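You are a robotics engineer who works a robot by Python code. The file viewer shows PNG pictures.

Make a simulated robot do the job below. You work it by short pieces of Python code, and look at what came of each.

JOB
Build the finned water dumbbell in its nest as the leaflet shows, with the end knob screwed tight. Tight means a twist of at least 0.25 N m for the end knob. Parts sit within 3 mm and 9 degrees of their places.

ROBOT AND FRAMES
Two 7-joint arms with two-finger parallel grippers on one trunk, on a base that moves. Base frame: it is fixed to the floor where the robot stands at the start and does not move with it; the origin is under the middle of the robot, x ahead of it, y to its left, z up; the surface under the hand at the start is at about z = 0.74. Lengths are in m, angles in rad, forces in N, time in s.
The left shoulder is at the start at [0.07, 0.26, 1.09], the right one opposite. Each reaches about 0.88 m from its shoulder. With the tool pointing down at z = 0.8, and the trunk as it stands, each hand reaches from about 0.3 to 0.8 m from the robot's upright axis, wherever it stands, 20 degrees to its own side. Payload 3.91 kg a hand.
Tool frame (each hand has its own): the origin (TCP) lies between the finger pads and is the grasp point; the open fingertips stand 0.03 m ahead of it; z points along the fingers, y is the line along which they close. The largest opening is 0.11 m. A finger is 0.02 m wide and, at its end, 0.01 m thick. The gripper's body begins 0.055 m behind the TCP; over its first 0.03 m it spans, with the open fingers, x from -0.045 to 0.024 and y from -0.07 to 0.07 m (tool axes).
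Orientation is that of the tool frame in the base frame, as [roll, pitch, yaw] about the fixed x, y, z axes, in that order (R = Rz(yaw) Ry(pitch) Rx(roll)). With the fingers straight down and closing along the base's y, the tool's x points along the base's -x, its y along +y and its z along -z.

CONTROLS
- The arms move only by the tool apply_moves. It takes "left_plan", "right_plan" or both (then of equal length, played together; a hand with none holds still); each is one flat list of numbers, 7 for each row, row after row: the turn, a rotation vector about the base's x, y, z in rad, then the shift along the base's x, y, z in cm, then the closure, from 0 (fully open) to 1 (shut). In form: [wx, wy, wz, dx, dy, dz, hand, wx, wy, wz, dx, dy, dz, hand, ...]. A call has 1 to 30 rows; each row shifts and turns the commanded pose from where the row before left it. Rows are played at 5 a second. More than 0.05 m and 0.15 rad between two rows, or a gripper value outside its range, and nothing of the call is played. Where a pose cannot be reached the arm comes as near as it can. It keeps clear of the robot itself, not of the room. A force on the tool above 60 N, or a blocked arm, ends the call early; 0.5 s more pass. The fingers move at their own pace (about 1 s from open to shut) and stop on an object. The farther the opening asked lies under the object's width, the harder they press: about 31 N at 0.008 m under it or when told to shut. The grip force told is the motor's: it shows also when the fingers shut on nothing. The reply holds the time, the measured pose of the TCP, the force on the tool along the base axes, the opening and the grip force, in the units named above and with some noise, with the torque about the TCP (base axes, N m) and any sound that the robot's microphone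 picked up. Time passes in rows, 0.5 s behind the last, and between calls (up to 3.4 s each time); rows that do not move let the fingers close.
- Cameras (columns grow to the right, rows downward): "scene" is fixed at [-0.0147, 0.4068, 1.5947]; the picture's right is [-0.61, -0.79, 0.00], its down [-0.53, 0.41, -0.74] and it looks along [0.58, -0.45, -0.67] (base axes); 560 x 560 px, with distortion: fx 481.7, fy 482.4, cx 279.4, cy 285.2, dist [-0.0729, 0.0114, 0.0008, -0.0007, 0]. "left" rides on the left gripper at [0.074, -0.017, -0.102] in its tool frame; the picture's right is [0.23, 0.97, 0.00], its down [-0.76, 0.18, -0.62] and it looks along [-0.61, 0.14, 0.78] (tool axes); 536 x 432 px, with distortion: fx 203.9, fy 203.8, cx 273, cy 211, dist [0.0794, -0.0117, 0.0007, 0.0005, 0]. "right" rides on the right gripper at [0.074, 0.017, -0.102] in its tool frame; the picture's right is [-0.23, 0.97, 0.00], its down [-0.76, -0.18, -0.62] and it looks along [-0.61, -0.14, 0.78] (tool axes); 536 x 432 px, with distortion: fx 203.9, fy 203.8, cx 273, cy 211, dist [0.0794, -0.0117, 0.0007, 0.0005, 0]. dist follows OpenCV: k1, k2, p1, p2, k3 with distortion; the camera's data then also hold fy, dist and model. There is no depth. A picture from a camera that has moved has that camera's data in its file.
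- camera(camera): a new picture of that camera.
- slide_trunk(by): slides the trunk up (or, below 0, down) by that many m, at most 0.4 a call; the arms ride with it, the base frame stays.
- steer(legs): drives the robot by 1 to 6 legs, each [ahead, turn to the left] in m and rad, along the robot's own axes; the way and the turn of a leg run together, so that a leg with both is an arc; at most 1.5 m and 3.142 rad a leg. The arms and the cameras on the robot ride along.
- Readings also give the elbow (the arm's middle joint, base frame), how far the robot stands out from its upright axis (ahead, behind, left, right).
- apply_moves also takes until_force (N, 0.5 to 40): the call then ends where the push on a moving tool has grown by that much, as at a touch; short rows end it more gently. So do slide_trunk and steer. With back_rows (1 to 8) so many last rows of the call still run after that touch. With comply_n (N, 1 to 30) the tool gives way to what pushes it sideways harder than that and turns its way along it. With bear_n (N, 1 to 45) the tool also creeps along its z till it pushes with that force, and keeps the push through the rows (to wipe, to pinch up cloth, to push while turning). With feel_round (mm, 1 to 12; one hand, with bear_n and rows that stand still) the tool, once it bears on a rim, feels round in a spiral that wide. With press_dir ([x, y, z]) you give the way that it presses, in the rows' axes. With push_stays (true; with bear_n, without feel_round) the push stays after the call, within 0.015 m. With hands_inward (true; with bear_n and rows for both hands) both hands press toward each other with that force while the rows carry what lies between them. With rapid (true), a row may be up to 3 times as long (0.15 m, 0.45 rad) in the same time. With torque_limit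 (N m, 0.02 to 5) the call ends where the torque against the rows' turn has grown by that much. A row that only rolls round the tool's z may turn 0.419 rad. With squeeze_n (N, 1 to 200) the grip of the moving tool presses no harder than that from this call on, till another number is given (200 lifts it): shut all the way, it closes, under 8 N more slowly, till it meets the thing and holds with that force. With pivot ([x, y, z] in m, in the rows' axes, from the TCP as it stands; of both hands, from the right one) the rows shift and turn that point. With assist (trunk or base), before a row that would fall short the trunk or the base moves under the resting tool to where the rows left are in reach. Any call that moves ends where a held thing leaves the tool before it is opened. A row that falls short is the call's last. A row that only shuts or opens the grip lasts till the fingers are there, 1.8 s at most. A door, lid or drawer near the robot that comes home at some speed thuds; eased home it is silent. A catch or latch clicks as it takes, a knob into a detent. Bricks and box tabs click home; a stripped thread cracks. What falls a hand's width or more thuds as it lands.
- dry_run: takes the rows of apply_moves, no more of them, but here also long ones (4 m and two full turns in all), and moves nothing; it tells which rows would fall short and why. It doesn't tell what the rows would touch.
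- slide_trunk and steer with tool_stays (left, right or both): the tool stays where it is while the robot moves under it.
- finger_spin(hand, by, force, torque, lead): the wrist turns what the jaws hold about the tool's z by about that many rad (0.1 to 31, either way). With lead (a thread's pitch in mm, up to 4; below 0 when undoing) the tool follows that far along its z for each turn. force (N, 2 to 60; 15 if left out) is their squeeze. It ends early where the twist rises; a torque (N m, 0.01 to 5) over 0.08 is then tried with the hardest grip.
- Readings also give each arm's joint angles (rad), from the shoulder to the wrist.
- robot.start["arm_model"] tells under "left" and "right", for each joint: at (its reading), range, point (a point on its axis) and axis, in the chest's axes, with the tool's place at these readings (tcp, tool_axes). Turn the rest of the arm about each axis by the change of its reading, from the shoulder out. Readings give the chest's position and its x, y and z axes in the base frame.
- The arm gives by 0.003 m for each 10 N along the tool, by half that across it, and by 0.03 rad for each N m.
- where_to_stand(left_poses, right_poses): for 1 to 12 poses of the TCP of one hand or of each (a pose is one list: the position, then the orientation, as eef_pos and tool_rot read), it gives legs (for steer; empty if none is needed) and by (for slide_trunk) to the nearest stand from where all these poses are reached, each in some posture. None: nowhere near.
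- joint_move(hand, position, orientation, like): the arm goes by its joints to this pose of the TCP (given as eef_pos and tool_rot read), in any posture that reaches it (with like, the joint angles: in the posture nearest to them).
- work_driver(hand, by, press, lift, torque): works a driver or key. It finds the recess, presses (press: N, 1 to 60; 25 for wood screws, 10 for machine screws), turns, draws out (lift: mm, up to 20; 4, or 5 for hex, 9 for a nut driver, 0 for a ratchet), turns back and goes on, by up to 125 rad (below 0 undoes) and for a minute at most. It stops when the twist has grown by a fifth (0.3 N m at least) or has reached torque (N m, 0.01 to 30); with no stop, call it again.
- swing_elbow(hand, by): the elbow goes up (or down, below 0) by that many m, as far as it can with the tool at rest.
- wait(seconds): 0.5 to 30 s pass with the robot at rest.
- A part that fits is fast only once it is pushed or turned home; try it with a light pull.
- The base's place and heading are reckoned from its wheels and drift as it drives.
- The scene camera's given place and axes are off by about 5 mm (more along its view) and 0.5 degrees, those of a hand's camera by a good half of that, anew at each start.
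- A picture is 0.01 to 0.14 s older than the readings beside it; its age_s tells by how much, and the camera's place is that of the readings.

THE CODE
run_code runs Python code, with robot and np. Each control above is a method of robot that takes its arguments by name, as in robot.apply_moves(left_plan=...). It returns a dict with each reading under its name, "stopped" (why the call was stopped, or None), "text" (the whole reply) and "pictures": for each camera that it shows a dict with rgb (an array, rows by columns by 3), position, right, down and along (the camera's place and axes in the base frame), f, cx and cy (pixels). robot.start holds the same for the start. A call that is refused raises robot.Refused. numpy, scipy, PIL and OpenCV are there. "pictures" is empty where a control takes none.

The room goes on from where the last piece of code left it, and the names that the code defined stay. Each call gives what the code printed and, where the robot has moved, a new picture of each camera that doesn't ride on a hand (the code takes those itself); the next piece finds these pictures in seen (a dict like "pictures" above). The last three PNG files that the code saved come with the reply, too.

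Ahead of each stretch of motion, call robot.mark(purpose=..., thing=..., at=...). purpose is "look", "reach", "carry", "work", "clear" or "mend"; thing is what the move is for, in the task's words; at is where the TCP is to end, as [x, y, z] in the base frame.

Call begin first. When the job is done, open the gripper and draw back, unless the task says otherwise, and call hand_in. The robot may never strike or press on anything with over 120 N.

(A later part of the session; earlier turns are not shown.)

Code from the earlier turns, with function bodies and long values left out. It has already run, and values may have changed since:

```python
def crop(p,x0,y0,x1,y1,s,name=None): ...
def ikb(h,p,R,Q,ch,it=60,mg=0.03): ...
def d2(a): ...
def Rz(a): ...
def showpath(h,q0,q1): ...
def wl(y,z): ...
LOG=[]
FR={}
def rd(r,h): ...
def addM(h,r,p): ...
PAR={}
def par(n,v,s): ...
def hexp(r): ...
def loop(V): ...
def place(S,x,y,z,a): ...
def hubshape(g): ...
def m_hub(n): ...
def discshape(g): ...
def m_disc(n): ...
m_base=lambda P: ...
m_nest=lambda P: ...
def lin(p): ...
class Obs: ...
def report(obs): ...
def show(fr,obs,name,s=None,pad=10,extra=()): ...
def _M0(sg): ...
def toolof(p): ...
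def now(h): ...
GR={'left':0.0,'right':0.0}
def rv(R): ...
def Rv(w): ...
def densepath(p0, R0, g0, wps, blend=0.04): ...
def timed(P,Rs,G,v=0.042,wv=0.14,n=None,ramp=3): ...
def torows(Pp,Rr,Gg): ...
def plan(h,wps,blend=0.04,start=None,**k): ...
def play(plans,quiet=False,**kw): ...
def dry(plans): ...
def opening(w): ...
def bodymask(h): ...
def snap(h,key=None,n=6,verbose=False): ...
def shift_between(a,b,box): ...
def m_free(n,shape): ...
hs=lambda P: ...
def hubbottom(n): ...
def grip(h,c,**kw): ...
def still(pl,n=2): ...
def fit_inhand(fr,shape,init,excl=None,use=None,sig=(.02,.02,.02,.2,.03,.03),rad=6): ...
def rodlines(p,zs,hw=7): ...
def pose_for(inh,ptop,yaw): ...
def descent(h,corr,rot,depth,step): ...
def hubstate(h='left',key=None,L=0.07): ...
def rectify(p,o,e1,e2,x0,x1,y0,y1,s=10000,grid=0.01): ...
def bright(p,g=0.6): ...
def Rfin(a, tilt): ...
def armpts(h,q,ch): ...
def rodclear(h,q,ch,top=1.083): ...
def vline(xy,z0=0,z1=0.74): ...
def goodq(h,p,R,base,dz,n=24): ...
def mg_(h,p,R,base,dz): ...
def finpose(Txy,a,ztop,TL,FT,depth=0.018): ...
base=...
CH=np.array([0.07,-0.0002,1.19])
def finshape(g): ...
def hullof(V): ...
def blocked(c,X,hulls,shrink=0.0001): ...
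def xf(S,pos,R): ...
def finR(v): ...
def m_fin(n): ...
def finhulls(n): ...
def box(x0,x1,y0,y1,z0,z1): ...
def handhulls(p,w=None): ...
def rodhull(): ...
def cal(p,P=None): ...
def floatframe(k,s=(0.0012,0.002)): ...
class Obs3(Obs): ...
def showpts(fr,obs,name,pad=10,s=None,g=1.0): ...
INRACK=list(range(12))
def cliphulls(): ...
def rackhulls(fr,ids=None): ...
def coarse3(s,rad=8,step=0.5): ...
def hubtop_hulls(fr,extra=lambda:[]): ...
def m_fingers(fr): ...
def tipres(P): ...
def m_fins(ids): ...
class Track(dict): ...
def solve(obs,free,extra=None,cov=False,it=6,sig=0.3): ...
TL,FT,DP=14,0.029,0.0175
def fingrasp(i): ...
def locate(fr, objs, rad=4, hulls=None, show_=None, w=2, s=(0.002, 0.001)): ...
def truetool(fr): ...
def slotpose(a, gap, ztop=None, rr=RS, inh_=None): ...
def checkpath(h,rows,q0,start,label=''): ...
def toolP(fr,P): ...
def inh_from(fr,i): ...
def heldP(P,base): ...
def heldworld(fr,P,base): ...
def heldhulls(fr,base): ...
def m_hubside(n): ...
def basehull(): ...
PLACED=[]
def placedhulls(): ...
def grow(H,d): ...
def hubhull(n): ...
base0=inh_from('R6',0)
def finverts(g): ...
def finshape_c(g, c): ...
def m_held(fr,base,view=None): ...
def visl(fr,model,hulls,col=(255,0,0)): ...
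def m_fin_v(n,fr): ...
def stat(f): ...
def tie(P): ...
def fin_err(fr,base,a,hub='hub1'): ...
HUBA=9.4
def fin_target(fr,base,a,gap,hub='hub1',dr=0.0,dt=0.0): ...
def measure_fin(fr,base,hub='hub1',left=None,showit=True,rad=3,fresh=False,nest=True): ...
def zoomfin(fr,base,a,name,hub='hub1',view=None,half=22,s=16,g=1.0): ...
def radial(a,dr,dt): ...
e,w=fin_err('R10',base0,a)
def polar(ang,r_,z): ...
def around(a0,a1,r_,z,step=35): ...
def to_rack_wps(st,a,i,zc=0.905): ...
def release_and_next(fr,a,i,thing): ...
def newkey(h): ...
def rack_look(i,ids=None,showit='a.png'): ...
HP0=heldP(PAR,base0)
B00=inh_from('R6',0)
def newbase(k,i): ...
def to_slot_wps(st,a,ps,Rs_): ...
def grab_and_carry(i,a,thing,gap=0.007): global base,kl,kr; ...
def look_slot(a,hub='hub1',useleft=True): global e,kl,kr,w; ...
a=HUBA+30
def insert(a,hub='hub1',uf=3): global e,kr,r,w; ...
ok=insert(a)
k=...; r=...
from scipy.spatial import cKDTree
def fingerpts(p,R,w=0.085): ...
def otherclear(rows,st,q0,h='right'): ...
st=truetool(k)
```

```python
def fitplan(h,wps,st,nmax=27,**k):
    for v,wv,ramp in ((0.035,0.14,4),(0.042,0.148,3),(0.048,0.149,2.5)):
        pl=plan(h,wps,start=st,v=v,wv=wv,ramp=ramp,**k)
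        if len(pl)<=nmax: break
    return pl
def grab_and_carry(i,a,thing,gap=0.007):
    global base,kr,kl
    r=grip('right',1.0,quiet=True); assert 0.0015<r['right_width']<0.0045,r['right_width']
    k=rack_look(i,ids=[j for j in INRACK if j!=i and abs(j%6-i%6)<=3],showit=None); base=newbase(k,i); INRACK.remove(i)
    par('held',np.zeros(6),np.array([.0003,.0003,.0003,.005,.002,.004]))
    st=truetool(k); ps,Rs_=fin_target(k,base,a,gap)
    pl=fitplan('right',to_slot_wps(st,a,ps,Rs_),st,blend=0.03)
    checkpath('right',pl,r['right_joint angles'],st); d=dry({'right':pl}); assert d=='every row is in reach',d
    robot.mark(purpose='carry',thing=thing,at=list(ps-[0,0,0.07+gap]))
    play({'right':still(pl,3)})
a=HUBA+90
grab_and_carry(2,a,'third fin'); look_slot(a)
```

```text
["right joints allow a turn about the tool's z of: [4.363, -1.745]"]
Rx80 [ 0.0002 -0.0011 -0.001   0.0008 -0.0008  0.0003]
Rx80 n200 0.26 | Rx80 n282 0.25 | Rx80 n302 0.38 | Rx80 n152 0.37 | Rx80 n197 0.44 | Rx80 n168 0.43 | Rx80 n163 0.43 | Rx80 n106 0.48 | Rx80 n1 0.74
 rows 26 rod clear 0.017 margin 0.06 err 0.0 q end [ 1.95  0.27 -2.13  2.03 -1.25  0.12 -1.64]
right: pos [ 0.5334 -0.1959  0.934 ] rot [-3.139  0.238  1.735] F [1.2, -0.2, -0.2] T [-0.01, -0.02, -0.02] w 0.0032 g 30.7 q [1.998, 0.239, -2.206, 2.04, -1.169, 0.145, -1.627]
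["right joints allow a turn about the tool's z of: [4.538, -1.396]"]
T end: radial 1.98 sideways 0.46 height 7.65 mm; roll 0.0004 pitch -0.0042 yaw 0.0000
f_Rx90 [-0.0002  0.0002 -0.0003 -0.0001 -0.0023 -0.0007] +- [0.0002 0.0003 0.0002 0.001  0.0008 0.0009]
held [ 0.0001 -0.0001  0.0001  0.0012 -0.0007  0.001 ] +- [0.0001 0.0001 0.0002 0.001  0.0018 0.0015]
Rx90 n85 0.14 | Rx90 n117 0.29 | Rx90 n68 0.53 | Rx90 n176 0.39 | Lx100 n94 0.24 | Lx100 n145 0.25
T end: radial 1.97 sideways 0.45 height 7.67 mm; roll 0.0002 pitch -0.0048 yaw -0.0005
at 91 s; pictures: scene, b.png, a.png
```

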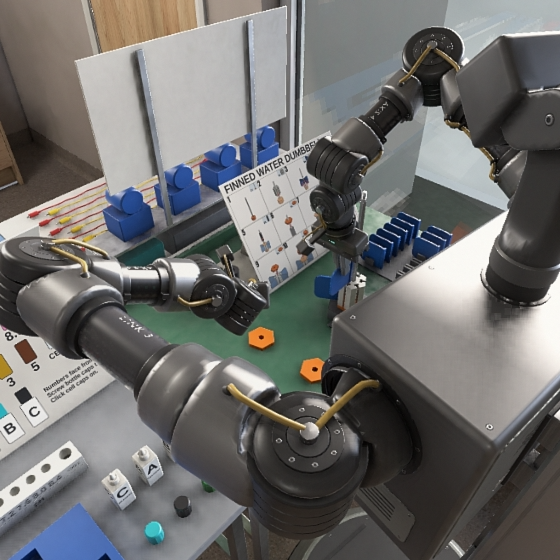

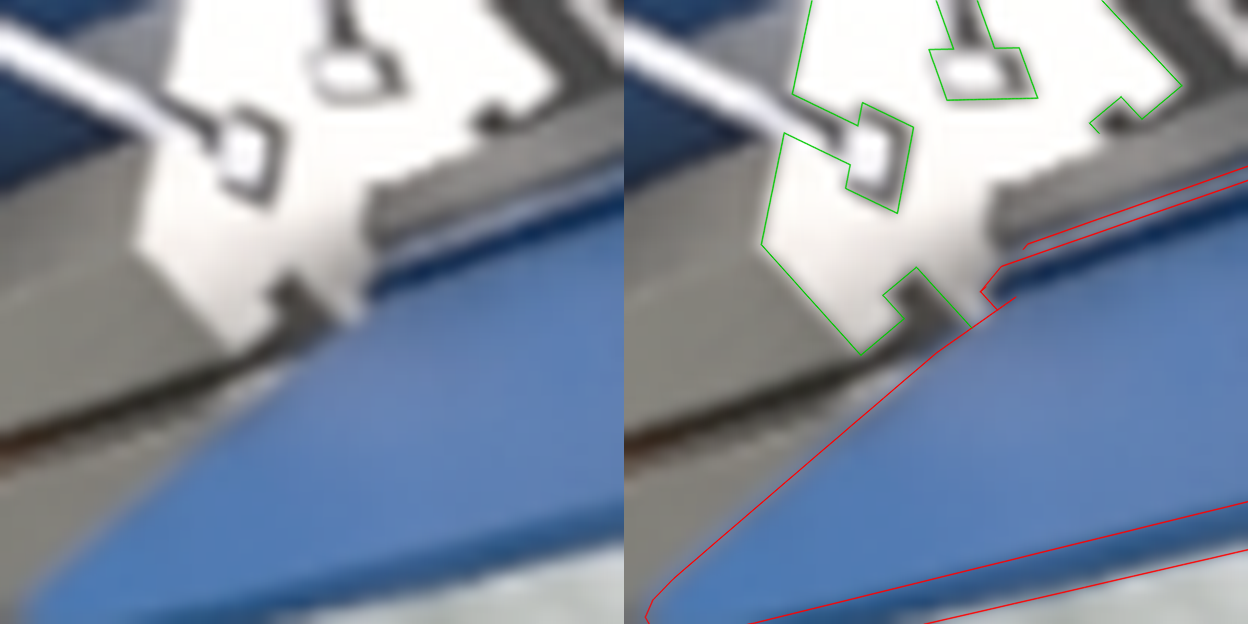

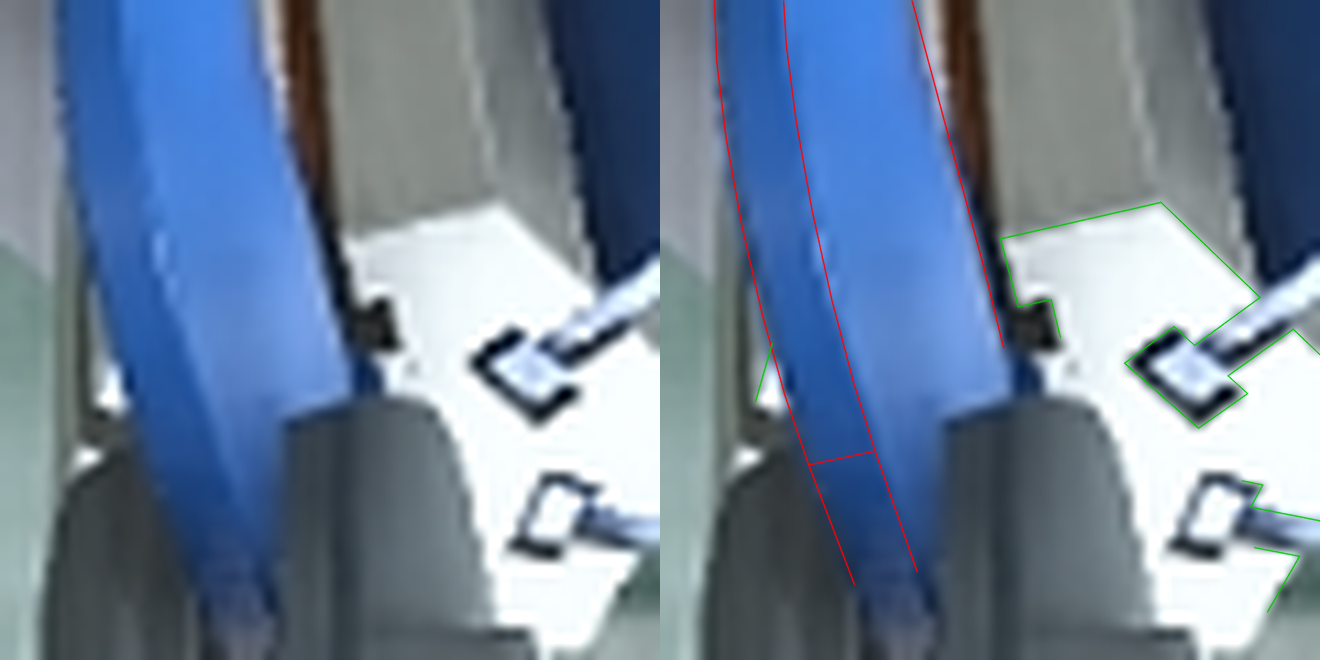

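```python
def release_and_next(fr,a,i,thing):
    st=truetool(fr); w,pg,Rg=to_rack_wps(st,a,i)
    GR['right']=opening(0.018); pl=fitplan('right',w,st,nmax=28,blend=0.03)
    checkpath('right',pl,LOG[-1]['right_joint angles'],st)
    robot.mark(purpose='clear',thing='fin',at=list(w[0][0]))
    grip('right',opening(0.018),quiet=True); PLACED.append((a,PAR['hub1'][2]))
    robot.mark(purpose='reach',thing=thing,at=list(pg))
    return pl,pg,Rg
def next_fin(i,thing):
    global r,k
    pl,pg,Rg=release_and_next(kr,a,i,thing); d=dry({'right':pl}); assert d=='every row is in reach',d
    r=play({'right':still(pl,2)}); k=rack_look(i,showit=None); print('off grasp',Rz(np.radians(9)).T@(truetool(k)[0]-pg))
    crop(FR[k],0,0,536,300,2,'a.png'); crop(snap('left'),360,100,536,250,5,'b.png')
ok=insert(a); print(ok)
if ok: next_fin(3,'fourth fin')
```

```text
right: pos [ 0.5341 -0.1964  0.8554] rot [3.14  0.248 1.734] F [0.5, 0.3, 0.2] T [-0.02, -0.01, -0.01] w 0.0032 g 31.4 q [1.796, 0.225, -2.227, 1.953, -1.178, -0.028, -1.651]
STOPPED stopped in row 26 (right hand): the force on the tool changed by as much as was asked; the commanded pose now lies on the row's line, as far along as the tool got
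["right joints allow a turn about the tool's z of: [4.712, -1.396]", "stopped in row 26 (right hand): the force on the tool changed by as much as was asked; the commanded pose now lies on the row's line, as far along as the tool got"]
T end: radial -0.03 sideways -0.70 height -70.22 mm; roll -0.0043 pitch 0.0025 yaw 0.0001
True
 rows 26 rod clear 0.019 margin 0.12 err 0.0 q end [ 1.7   0.83 -2.38  1.2  -1.17  0.38 -1.38]
["right joints allow a turn about the tool's z of: [4.712, -1.396]"]
right: pos [ 0.5577 -0.5503  0.8243] rot [-3.138  0.251  0.16 ] F [-0.4, 1.3, -0.7] T [0.02, 0.0, -0.01] w 0.0177 g 0.1 q [1.677, 0.841, -2.318, 1.178, -1.223, 0.361, -1.41]
["right joints allow a turn about the tool's z of: [4.538, -1.571]"]
Rx120 [-0.0003 -0.0005  0.0001  0.0006  0.0005 -0.0004]
Rx120 n189 0.43 | Rx120 n210 0.29 | Rx120 n279 0.32 | Rx120 n27 0.28 | Rx120 n151 0.24 | Rx120 n207 0.25 | Rx120 n185 0.48 | Rx120 n149 0.56 | Rx120 n60 0.40
off grasp [ 0.0003 -0.0013 -0.    ]
at 103 s; pictures: scene, a.png, b.png
```

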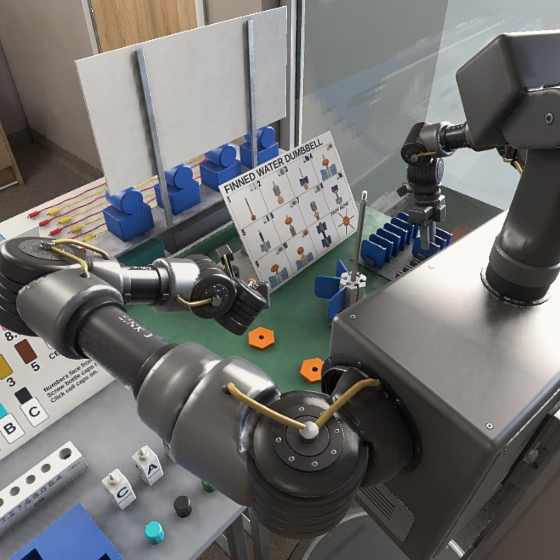

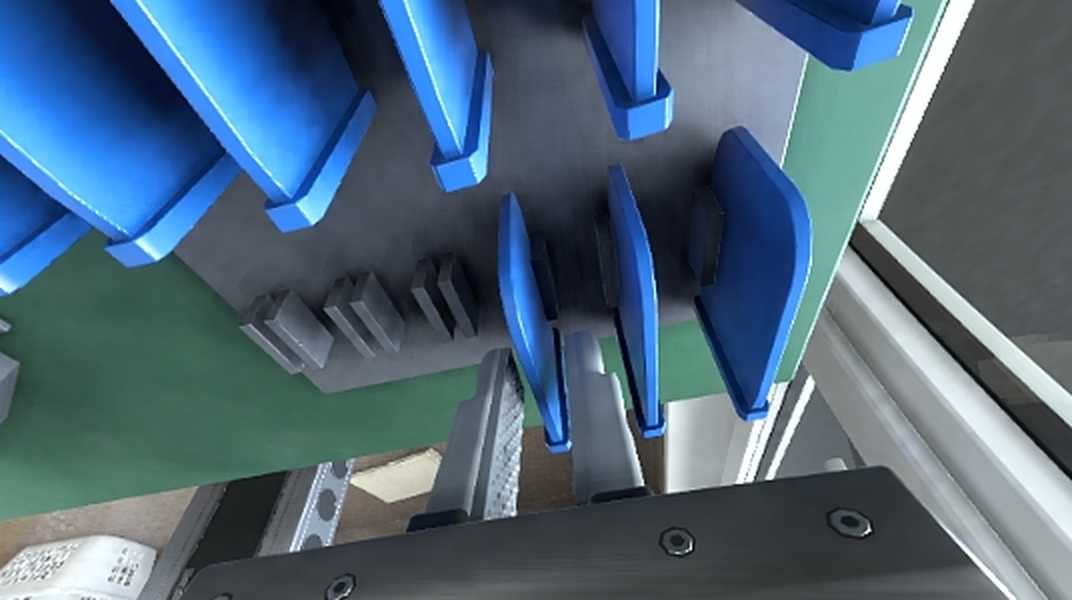

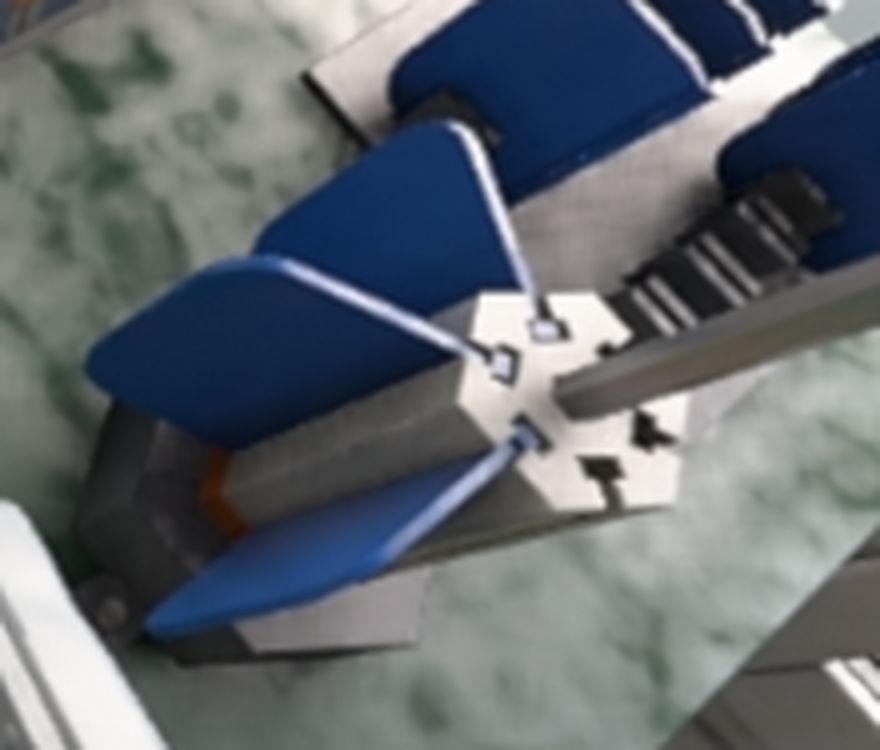

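```python
a=HUBA+150; st=truetool(k); ps,Rs_=fin_target(k,base,a,0.007); zc=ps[2]+0.012
def near_wps(st,a,ps,Rs_):
    zc=ps[2]+0.012
    return [(st[0]+[0,0,0.092],st[1],None),(polar(-115,0.19,zc),Rfin(70,TL*0.5),None),(polar(-160,0.125,zc),Rfin(130,TL*0.7),None),(polar(a+8,0.085,zc),Rfin(a,TL),None),(ps+np.r_[0.004*d2(a),0.012],Rs_,None),(ps,Rs_,None)]
for wp in (to_slot_wps(st,a,ps,Rs_),near_wps(st,a,ps,Rs_)):
    pl=fitplan('right',wp,st,blend=0.03); checkpath('right',pl,LOG[-1]['right_joint angles'],st); print(dry({'right':pl}),otherclear(pl,st,LOG[-1]['right_joint angles']).min())
```

```text
rows 29 rod clear 0.017 margin 0.03 err 0.0 q end [ 1.93  0.48 -2.09  2.39 -1.25 -0.22 -2.52]
every row is in reach 0.042
 rows 26 rod clear 0.015 margin 0.03 err 0.0186 q end [ 2.18  0.27 -2.53  2.38 -0.78 -0.24 -2.54]
right hand would fall short: row 19, 20 (row 19: joint 3, 4 at its end (1 is at the shoulder); short by 0.016 m and 0.122 rad; another posture of the arm reaches the last pose; with assist the robot looks for a place from which the rows are in reach) 0.146
at 103 s; pictures: scene
```

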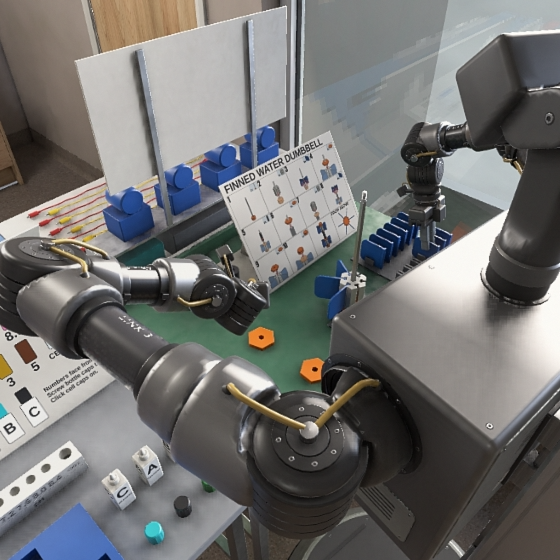

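```python
grab_and_carry(3,a,'fourth fin'); look_slot(a)
```

```text
["right joints allow a turn about the tool's z of: [4.538, -1.571]"]
Rx130 [ 0.0006 -0.0016 -0.0017  0.0002  0.0001 -0.0003]
Rx130 n243 0.30 | Rx130 n270 0.38 | Rx130 n27 0.28 | Rx130 n152 0.25 | Rx130 n206 0.30 | Rx130 n175 0.46 | Rx130 n166 0.57 | Rx130 n65 0.46
 rows 29 rod clear 0.018 margin 0.03 err 0.0 q end [ 1.93  0.48 -2.09  2.39 -1.25 -0.21 -2.51]
right: pos [ 0.4912 -0.2297  0.9356] rot [3.139 0.244 2.779] F [0.1, 0.2, -0.7] T [-0.02, 0.0, 0.01] w 0.0028 g 31.2 q [2.021, 0.436, -2.217, 2.398, -1.121, -0.225, -2.512]
["right joints allow a turn about the tool's z of: [5.411, -0.349]"]
T end: radial 0.49 sideways -0.28 height 6.59 mm; roll -0.0029 pitch 0.0003 yaw -0.0055
f_Rx140 [-0.0031  0.0007 -0.0019 -0.001  -0.0015  0.0002] +- [0.0002 0.0002 0.0002 0.0008 0.0009 0.001 ]
held [ 0.0003 -0.0002  0.0005  0.0052 -0.0016 -0.0028] +- [0.0001 0.0001 0.0002 0.001  0.0016 0.0016]
Rx140 n90 0.16 | Rx140 n130 0.25 | Rx140 n50 0.48 | Rx140 n180 0.30 | Lx150 n155 0.21 | Lx150 n82 0.15
T end: radial 1.22 sideways -0.29 height 7.65 mm; roll -0.0025 pitch -0.0003 yaw -0.0065
at 111 s; pictures: scene, b.png, a.png
```

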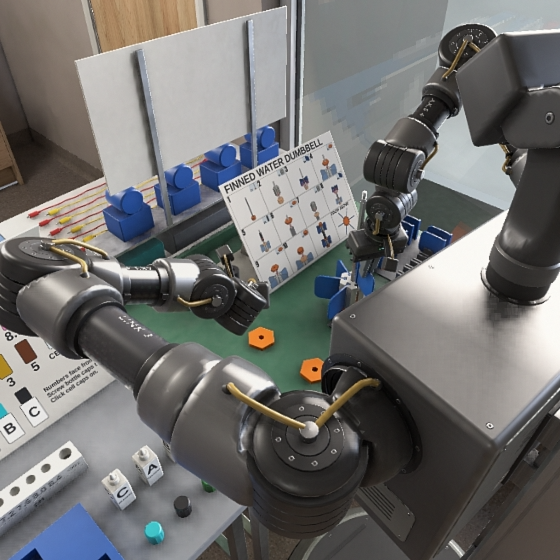

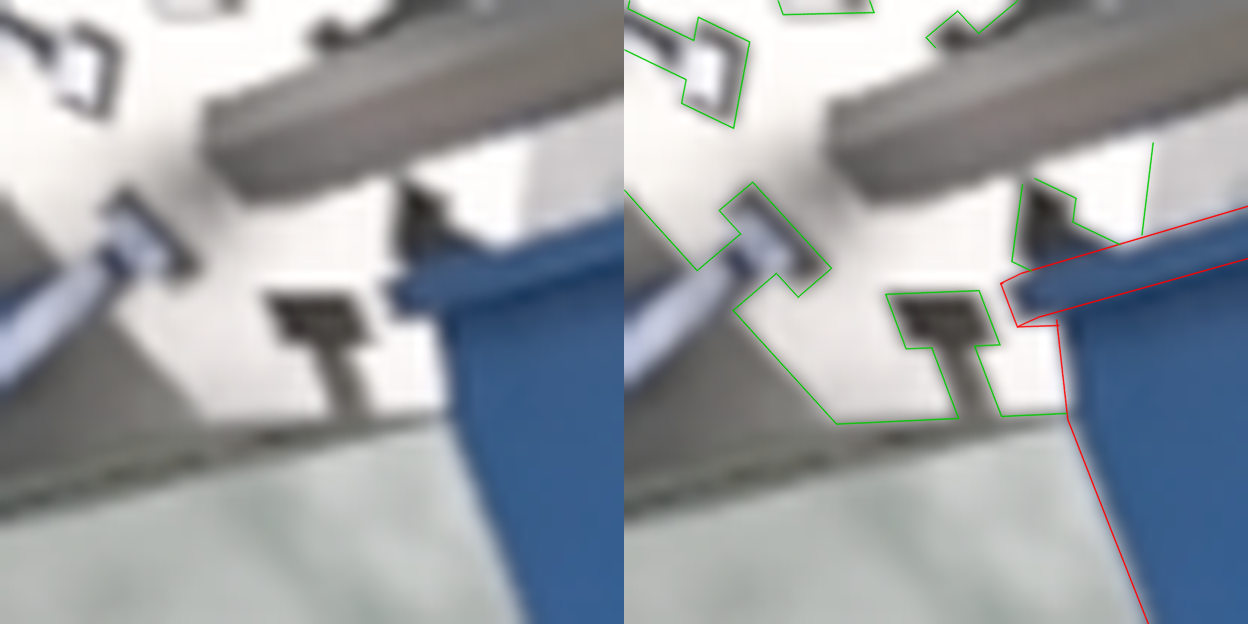

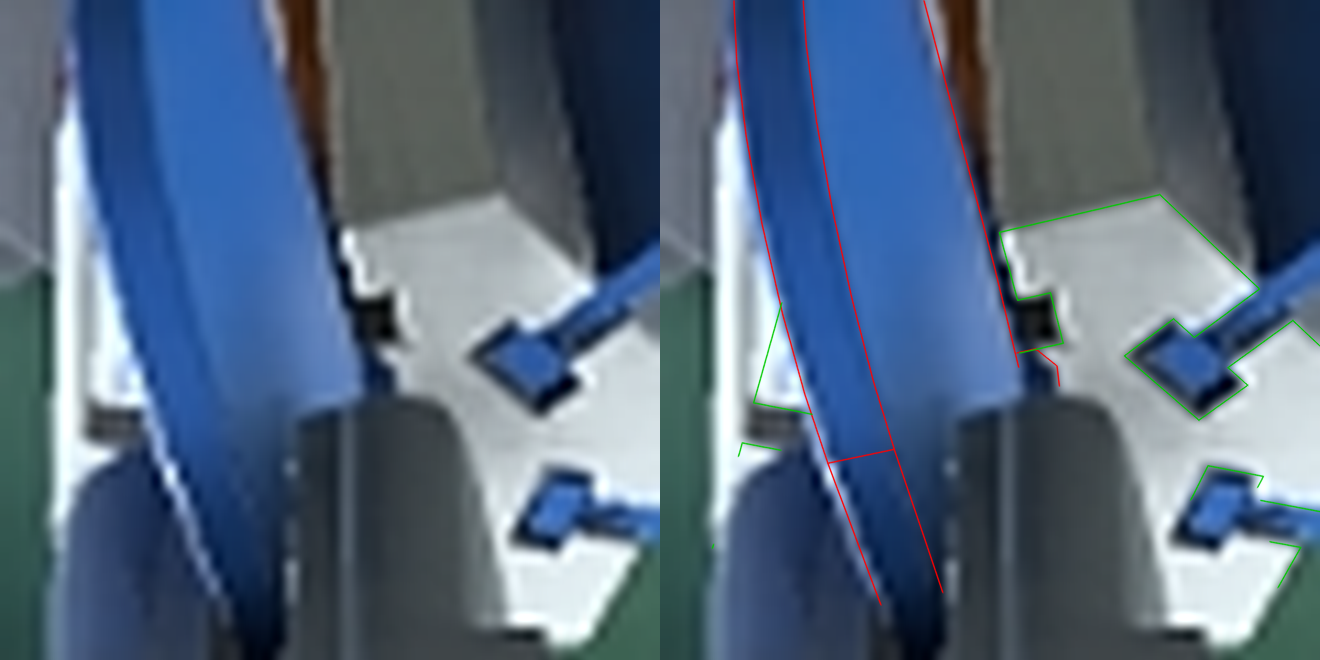

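```python
checkpath('right',descent('right',[0,0,0],[0,0,0],0.078,0.01),LOG[-1]['right_joint angles'],truetool(kr))
ok=insert(a); print(ok)
```

```text
rows 8 rod clear 0.015 margin 0.13 err 0.0 q end [ 1.81  0.41 -2.28  2.3  -1.08 -0.43 -2.57]
right: pos [ 0.4934 -0.2316  0.857 ] rot [3.138 0.245 2.788] F [0.3, 0.1, 1.2] T [0.0, -0.02, 0.0] w 0.0028 g 31.3 q [1.77, 0.442, -2.213, 2.293, -1.154, -0.424, -2.585]
STOPPED stopped in row 25 (right hand): the force on the tool changed by as much as was asked; the commanded pose now lies on the row's line, as far along as the tool got
["right joints allow a turn about the tool's z of: [5.585, -0.349]", "stopped in row 25 (right hand): the force on the tool changed by as much as was asked; the commanded pose now lies on the row's line, as far along as the tool got"]
T end: radial -0.95 sideways -0.59 height -70.27 mm; roll 0.0001 pitch 0.0017 yaw 0.0046
True
at 116 s; pictures: scene
```

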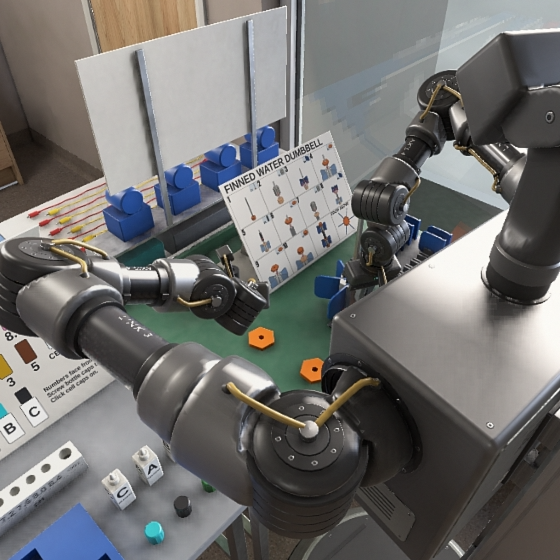

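```python
st=truetool(kr); w_,pg,Rg=to_rack_wps(st,a,4); pl=fitplan('right',w_,st,nmax=28,blend=0.03)
oc=otherclear(pl,st,LOG[-1]['right_joint angles']); print(len(pl),oc.min())
assert oc.min()>0.025
next_fin(4,'fifth fin')
```

```text
29 0.03
 rows 29 rod clear 0.02 margin 0.1 err 0.0 q end [ 1.67  0.81 -2.42  1.03 -1.17  0.46 -1.51]
["right joints allow a turn about the tool's z of: [5.585, -0.349]"]
right: pos [ 0.5637 -0.587   0.8245] rot [-3.138  0.247  0.153] F [0.0, -0.1, 0.8] T [0.0, -0.02, -0.03] w 0.0178 g 0.1 q [1.635, 0.824, -2.332, 0.993, -1.234, 0.426, -1.552]
["right joints allow a turn about the tool's z of: [4.712, -1.571]"]
Rx170 [ 0.0008 -0.0005 -0.0007  0.0001 -0.0007 -0.0005]
Rx170 n184 0.44 | Rx170 n214 0.39 | Rx170 n27 0.23 | Rx170 n150 0.23 | Rx170 n208 0.38 | Rx170 n167 0.38 | Rx170 n85 0.48
off grasp [ 0.0004 -0.002  -0.0003]
at 124 s; pictures: scene, a.png, b.png
```

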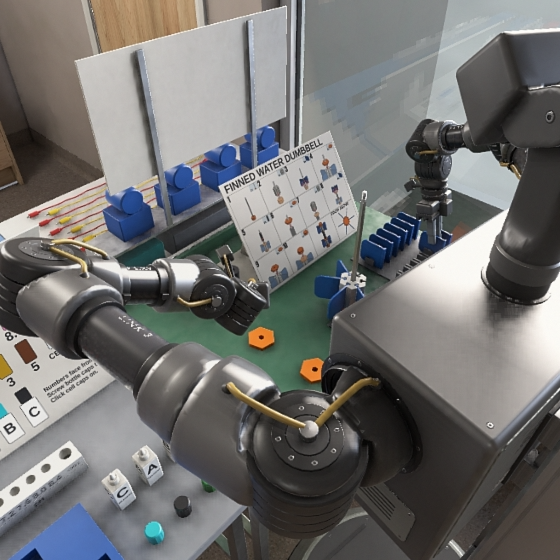

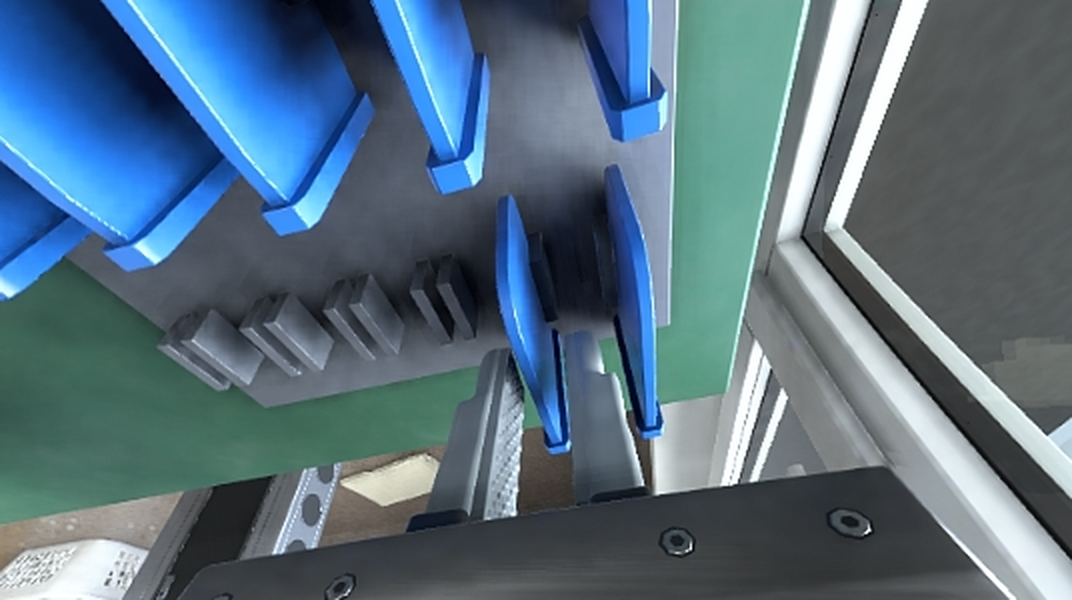

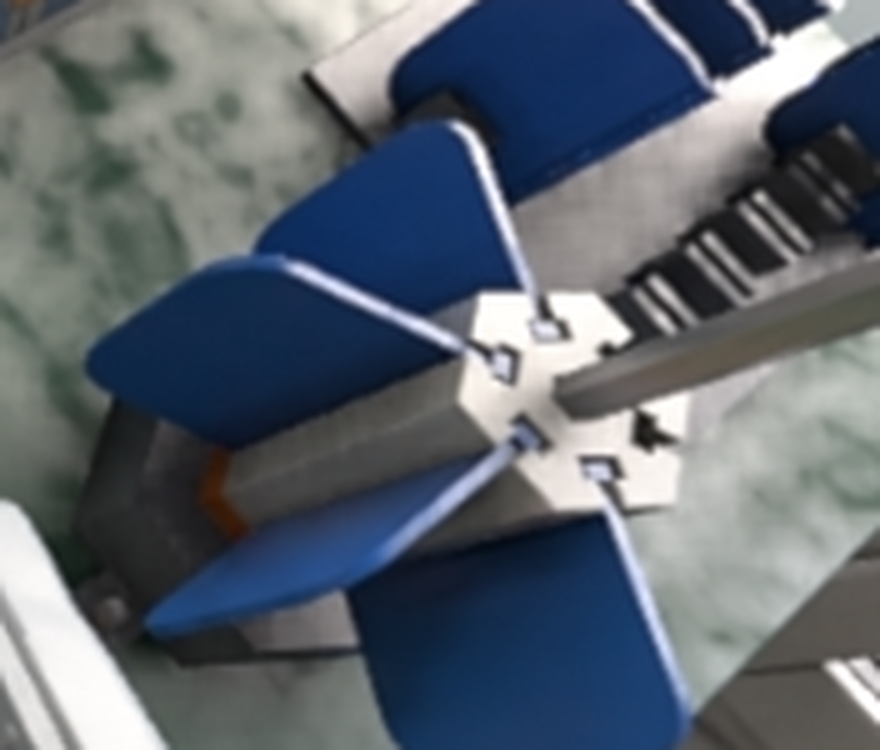

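```python
def close_on_fin(i,k,pg):
    off=Rz(np.radians(9)).T@(truetool(k)[0]-pg); c=-off[1]*np.r_[d2(99),0]*100
    if abs(off[1])>0.0009: r=play({'right':np.array([np.r_[0,0,0,c,GR['right']],np.r_[np.zeros(6),1.0]])},quiet=True)
    else: r=grip('right',1.0,quiet=True)
    print('width',r['right_width'],r['right_finger_force'],r['right_contact_force']); assert 0.0015<r['right_width']<0.0045
    return r
def grab_and_carry(i,a,thing,gap=0.007):
    global base,kr,kl
    r=close_on_fin(i,k,fingrasp(i)[0])
    k2=rack_look(i,ids=[j for j in INRACK if j!=i and abs(j%6-i%6)<=3],showit=None); base=newbase(k2,i); INRACK.remove(i)
    par('held',np.zeros(6),np.array([.0003,.0003,.0003,.005,.002,.004]))
    st=truetool(k2); ps,Rs_=fin_target(k2,base,a,gap)
    pl=fitplan('right',to_slot_wps(st,a,ps,Rs_),st,blend=0.03)
    checkpath('right',pl,r['right_joint angles'],st); d=dry({'right':pl}); assert d=='every row is in reach',d
    robot.mark(purpose='carry',thing=thing,at=list(ps-[0,0,0.07+gap]))
    play({'right':still(pl,3)})
a=HUBA-150
grab_and_carry(4,a,'fifth fin'); look_slot(a)
```

```text
["right joints allow a turn about the tool's z of: [4.712, -1.571]"]
width 0.0028 30.8 [-0.3, 0.6, 0.5]
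Rx180 [ 0.001  -0.     -0.0003  0.0014  0.0001 -0.0014]
Rx180 n221 0.37 | Rx180 n39 0.28 | Rx180 n154 0.25 | Rx180 n207 0.37 | Rx180 n174 0.40 | Rx180 n63 0.43
 rows 25 rod clear 0.018 margin 0.03 err 0.0 q end [ 1.76  0.94 -1.82  2.33 -1.23 -0.14  2.25]
right: pos [ 0.4969 -0.2838  0.9356] rot [-3.138  0.244 -2.448] F [-1.3, 0.0, 0.8] T [0.0, 0.0, 0.01] w 0.0028 g 31.1 q [1.85, 0.918, -1.953, 2.337, -1.155, -0.145, 2.255]
["right joints allow a turn about the tool's z of: [0.698, -5.236]"]
T end: radial 1.24 sideways -2.41 height 6.50 mm; roll 0.0009 pitch -0.0030 yaw 0.0039
f_Rx190 [-0.002  -0.0006 -0.0015  0.     -0.0014  0.0007] +- [0.0002 0.0002 0.0002 0.0009 0.0008 0.001 ]
held [ 0.0006  0.0001  0.0004  0.0012 -0.001   0.0012] +- [0.0001 0.0001 0.0002 0.001  0.0017 0.0016]
Rx190 n81 0.18 | Rx190 n110 0.27 | Rx190 n58 0.39 | Rx190 n171 0.36 | Lx200 n166 0.27 | Lx200 n51 0.24
T end: radial 1.97 sideways -2.37 height 7.66 mm; roll 0.0016 pitch -0.0034 yaw 0.0030
at 130 s; pictures: scene, b.png, a.png
```

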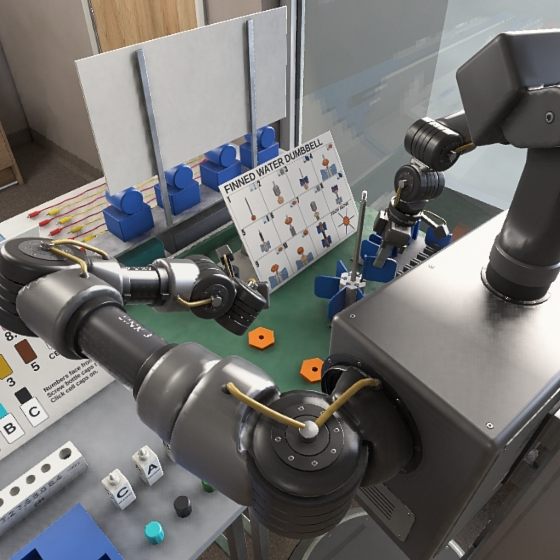

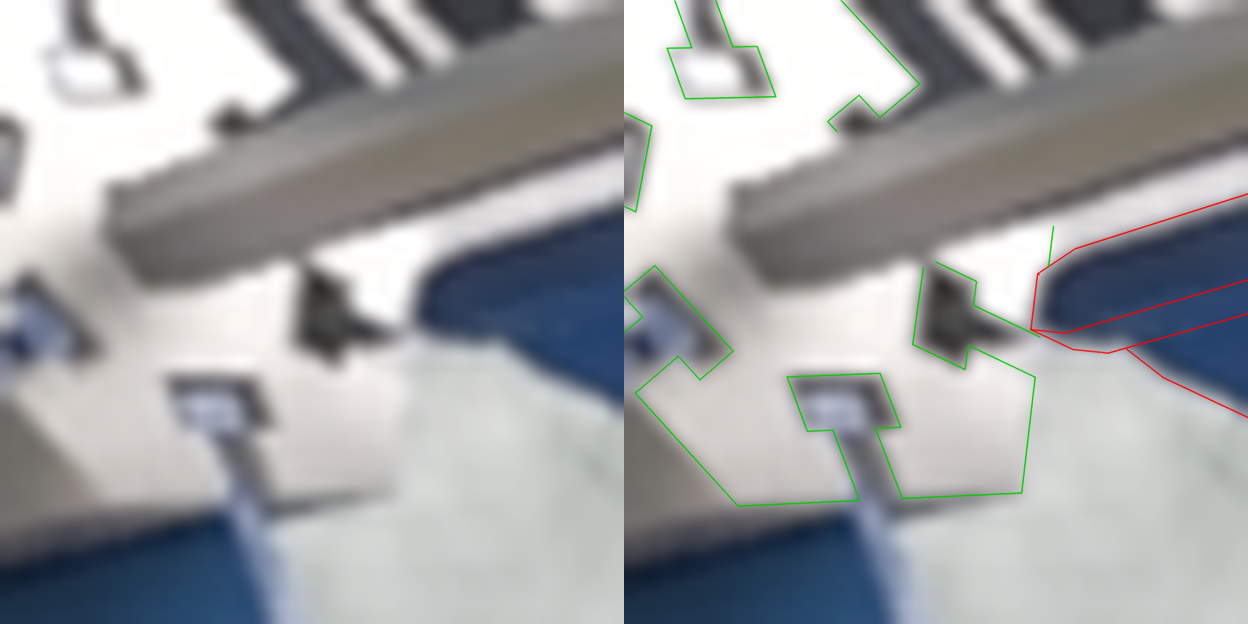

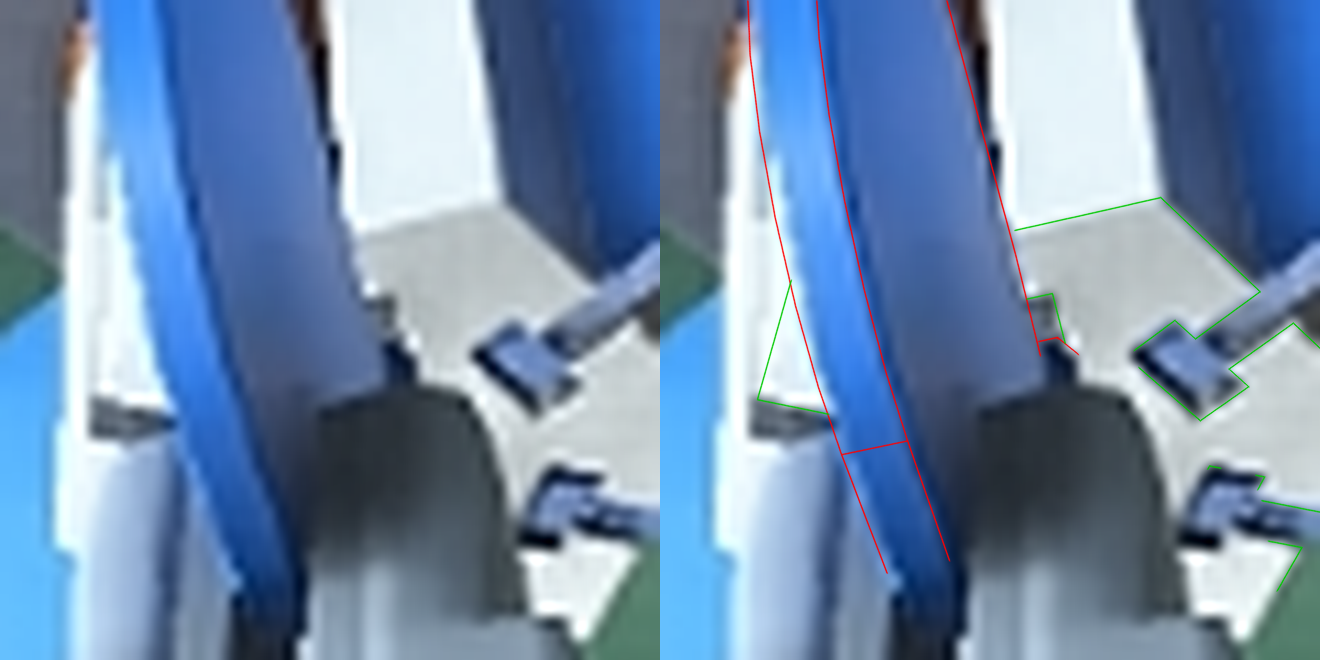

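```python
def insert(a,hub='hub1',uf=3,dr=0.0):
    global r,kr,e,w
    ps,Rs_=fin_target(kr,base,a,e[2],hub,dr=dr); st=truetool(kr); h0=e[2]
    pl=np.vstack([descent('right',ps-st[0],rv(Rs_@st[1].T),h0+0.005,0.0016),descent('right',[0,0,0],[0,0,0],0.06,0.005),descent('right',[0,0,0],[0,0,0],0.009,0.0015)])
    r=play({'right':pl},until_force=uf)
    kr=newkey('right'); snap('right',kr); measure_fin(kr,base,hub=hub,showit=False); e,w=fin_err(kr,base,a,hub)
    return e[2]<-0.068
ok=insert(a,dr=0.0002); print(ok)
if ok: next_fin(5,'sixth fin')
```

```text
right: pos [ 0.4983 -0.2843  0.8571] rot [-3.141  0.252 -2.46 ] F [-0.2, 0.3, 1.4] T [0.02, -0.01, 0.01] w 0.0028 g 30.6 q [1.639, 0.908, -2.007, 2.236, -1.021, -0.335, 2.115]
STOPPED stopped in row 25 (right hand): the force on the tool changed by as much as was asked; the commanded pose now lies on the row's line, as far along as the tool got
["right joints allow a turn about the tool's z of: [0.873, -5.061]", "stopped in row 25 (right hand): the force on the tool changed by as much as was asked; the commanded pose now lies on the row's line, as far along as the tool got"]
T end: radial -1.00 sideways -0.73 height -70.87 mm; roll -0.0029 pitch 0.0053 yaw -0.0022
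True
 rows 24 rod clear 0.019 margin 0.03 err 0.0 q end [ 1.63  0.76 -2.53  0.83 -1.13  0.61 -1.61]
["right joints allow a turn about the tool's z of: [0.873, -5.061]"]
right: pos [ 0.5697 -0.6228  0.8256] rot [3.142 0.242 0.162] F [-0.6, 0.7, 0.0] T [-0.03, 0.02, -0.02] w 0.0183 g 0.1 q [1.588, 0.778, -2.389, 0.78, -1.229, 0.534, -1.702]
["right joints allow a turn about the tool's z of: [4.887, -1.396]"]
Rx220 [ 0.0002 -0.0011 -0.0021 -0.0004 -0.0003 -0.0006]
Rx220 n173 0.50 | Rx220 n28 0.35 | Rx220 n151 0.37 | Rx220 n210 0.36 | Rx220 n124 0.54
off grasp [ 0.0001 -0.0012  0.0005]
at 142 s; pictures: scene, a.png, b.png
```

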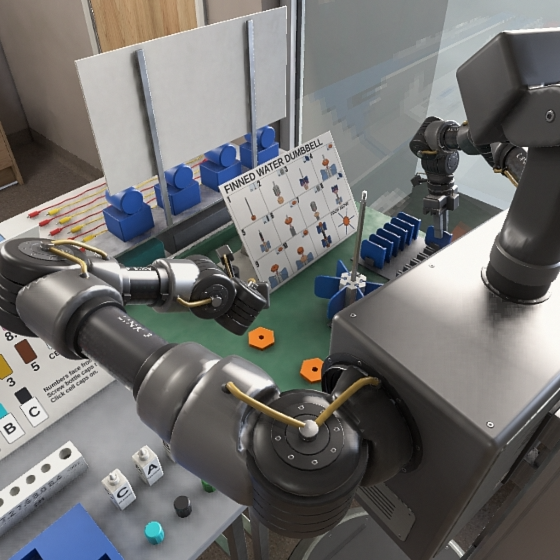

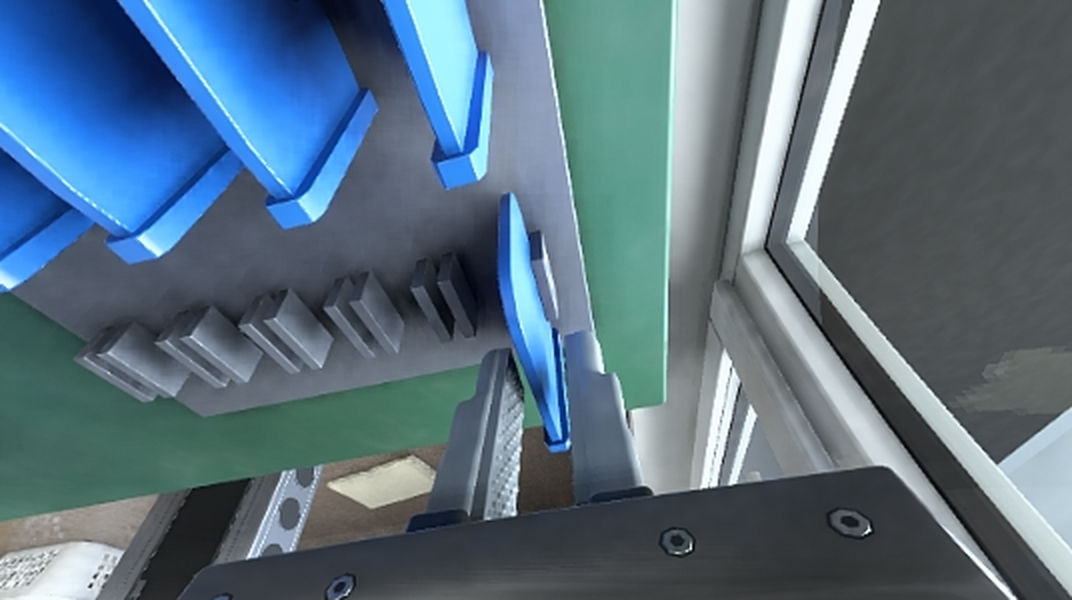

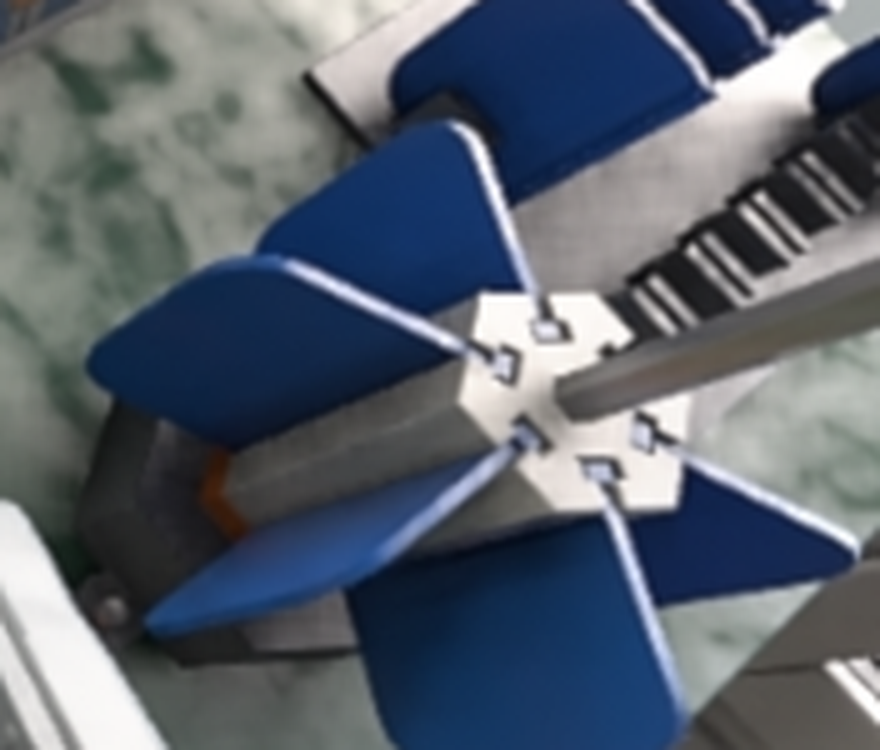

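```python
a=HUBA-90
grab_and_carry(5,a,'sixth fin'); look_slot(a)
```

```text
["right joints allow a turn about the tool's z of: [4.887, -1.396]"]
width 0.0029 30.7 [0.3, 0.0, 0.4]
Rx230 [-0.0012 -0.0009 -0.001  -0.0018 -0.0001 -0.0021]
Rx230 n29 0.34 | Rx230 n155 0.32 | Rx230 n205 0.47 | Rx230 n164 0.31
 rows 18 rod clear 0.017 margin 0.03 err 0.0 q end [ 1.73  0.9  -1.81  1.92 -1.25  0.21  0.87]
right: pos [ 0.5516 -0.3046  0.9346] rot [-3.139  0.24  -1.403] F [-0.1, 0.1, -0.4] T [-0.02, -0.01, 0.0] w 0.0029 g 31.4 q [1.82, 0.881, -1.951, 1.93, -1.154, 0.236, 0.892]
["right joints allow a turn about the tool's z of: [2.094, -4.014]"]
T end: radial 0.42 sideways -0.21 height 7.13 mm; roll 0.0010 pitch 0.0004 yaw 0.0032
f_Rx240 [-0.0005 -0.0015 -0.0011  0.0024 -0.0005  0.0015] +- [0.0002 0.0003 0.0002 0.001  0.0009 0.0009]
held [ 0.     -0.0001 -0.      0.0023 -0.0005  0.0016] +- [0.0002 0.0001 0.0002 0.001  0.0018 0.0015]
Rx240 n85 0.30 | Rx240 n105 0.36 | Rx240 n38 0.35 | Rx240 n177 0.24 | Lx250 n176 0.24 | Lx250 n32 0.31
T end: radial 0.34 sideways -0.21 height 7.19 mm; roll 0.0014 pitch 0.0006 yaw 0.0043
at 147 s; pictures: scene, b.png, a.png
```

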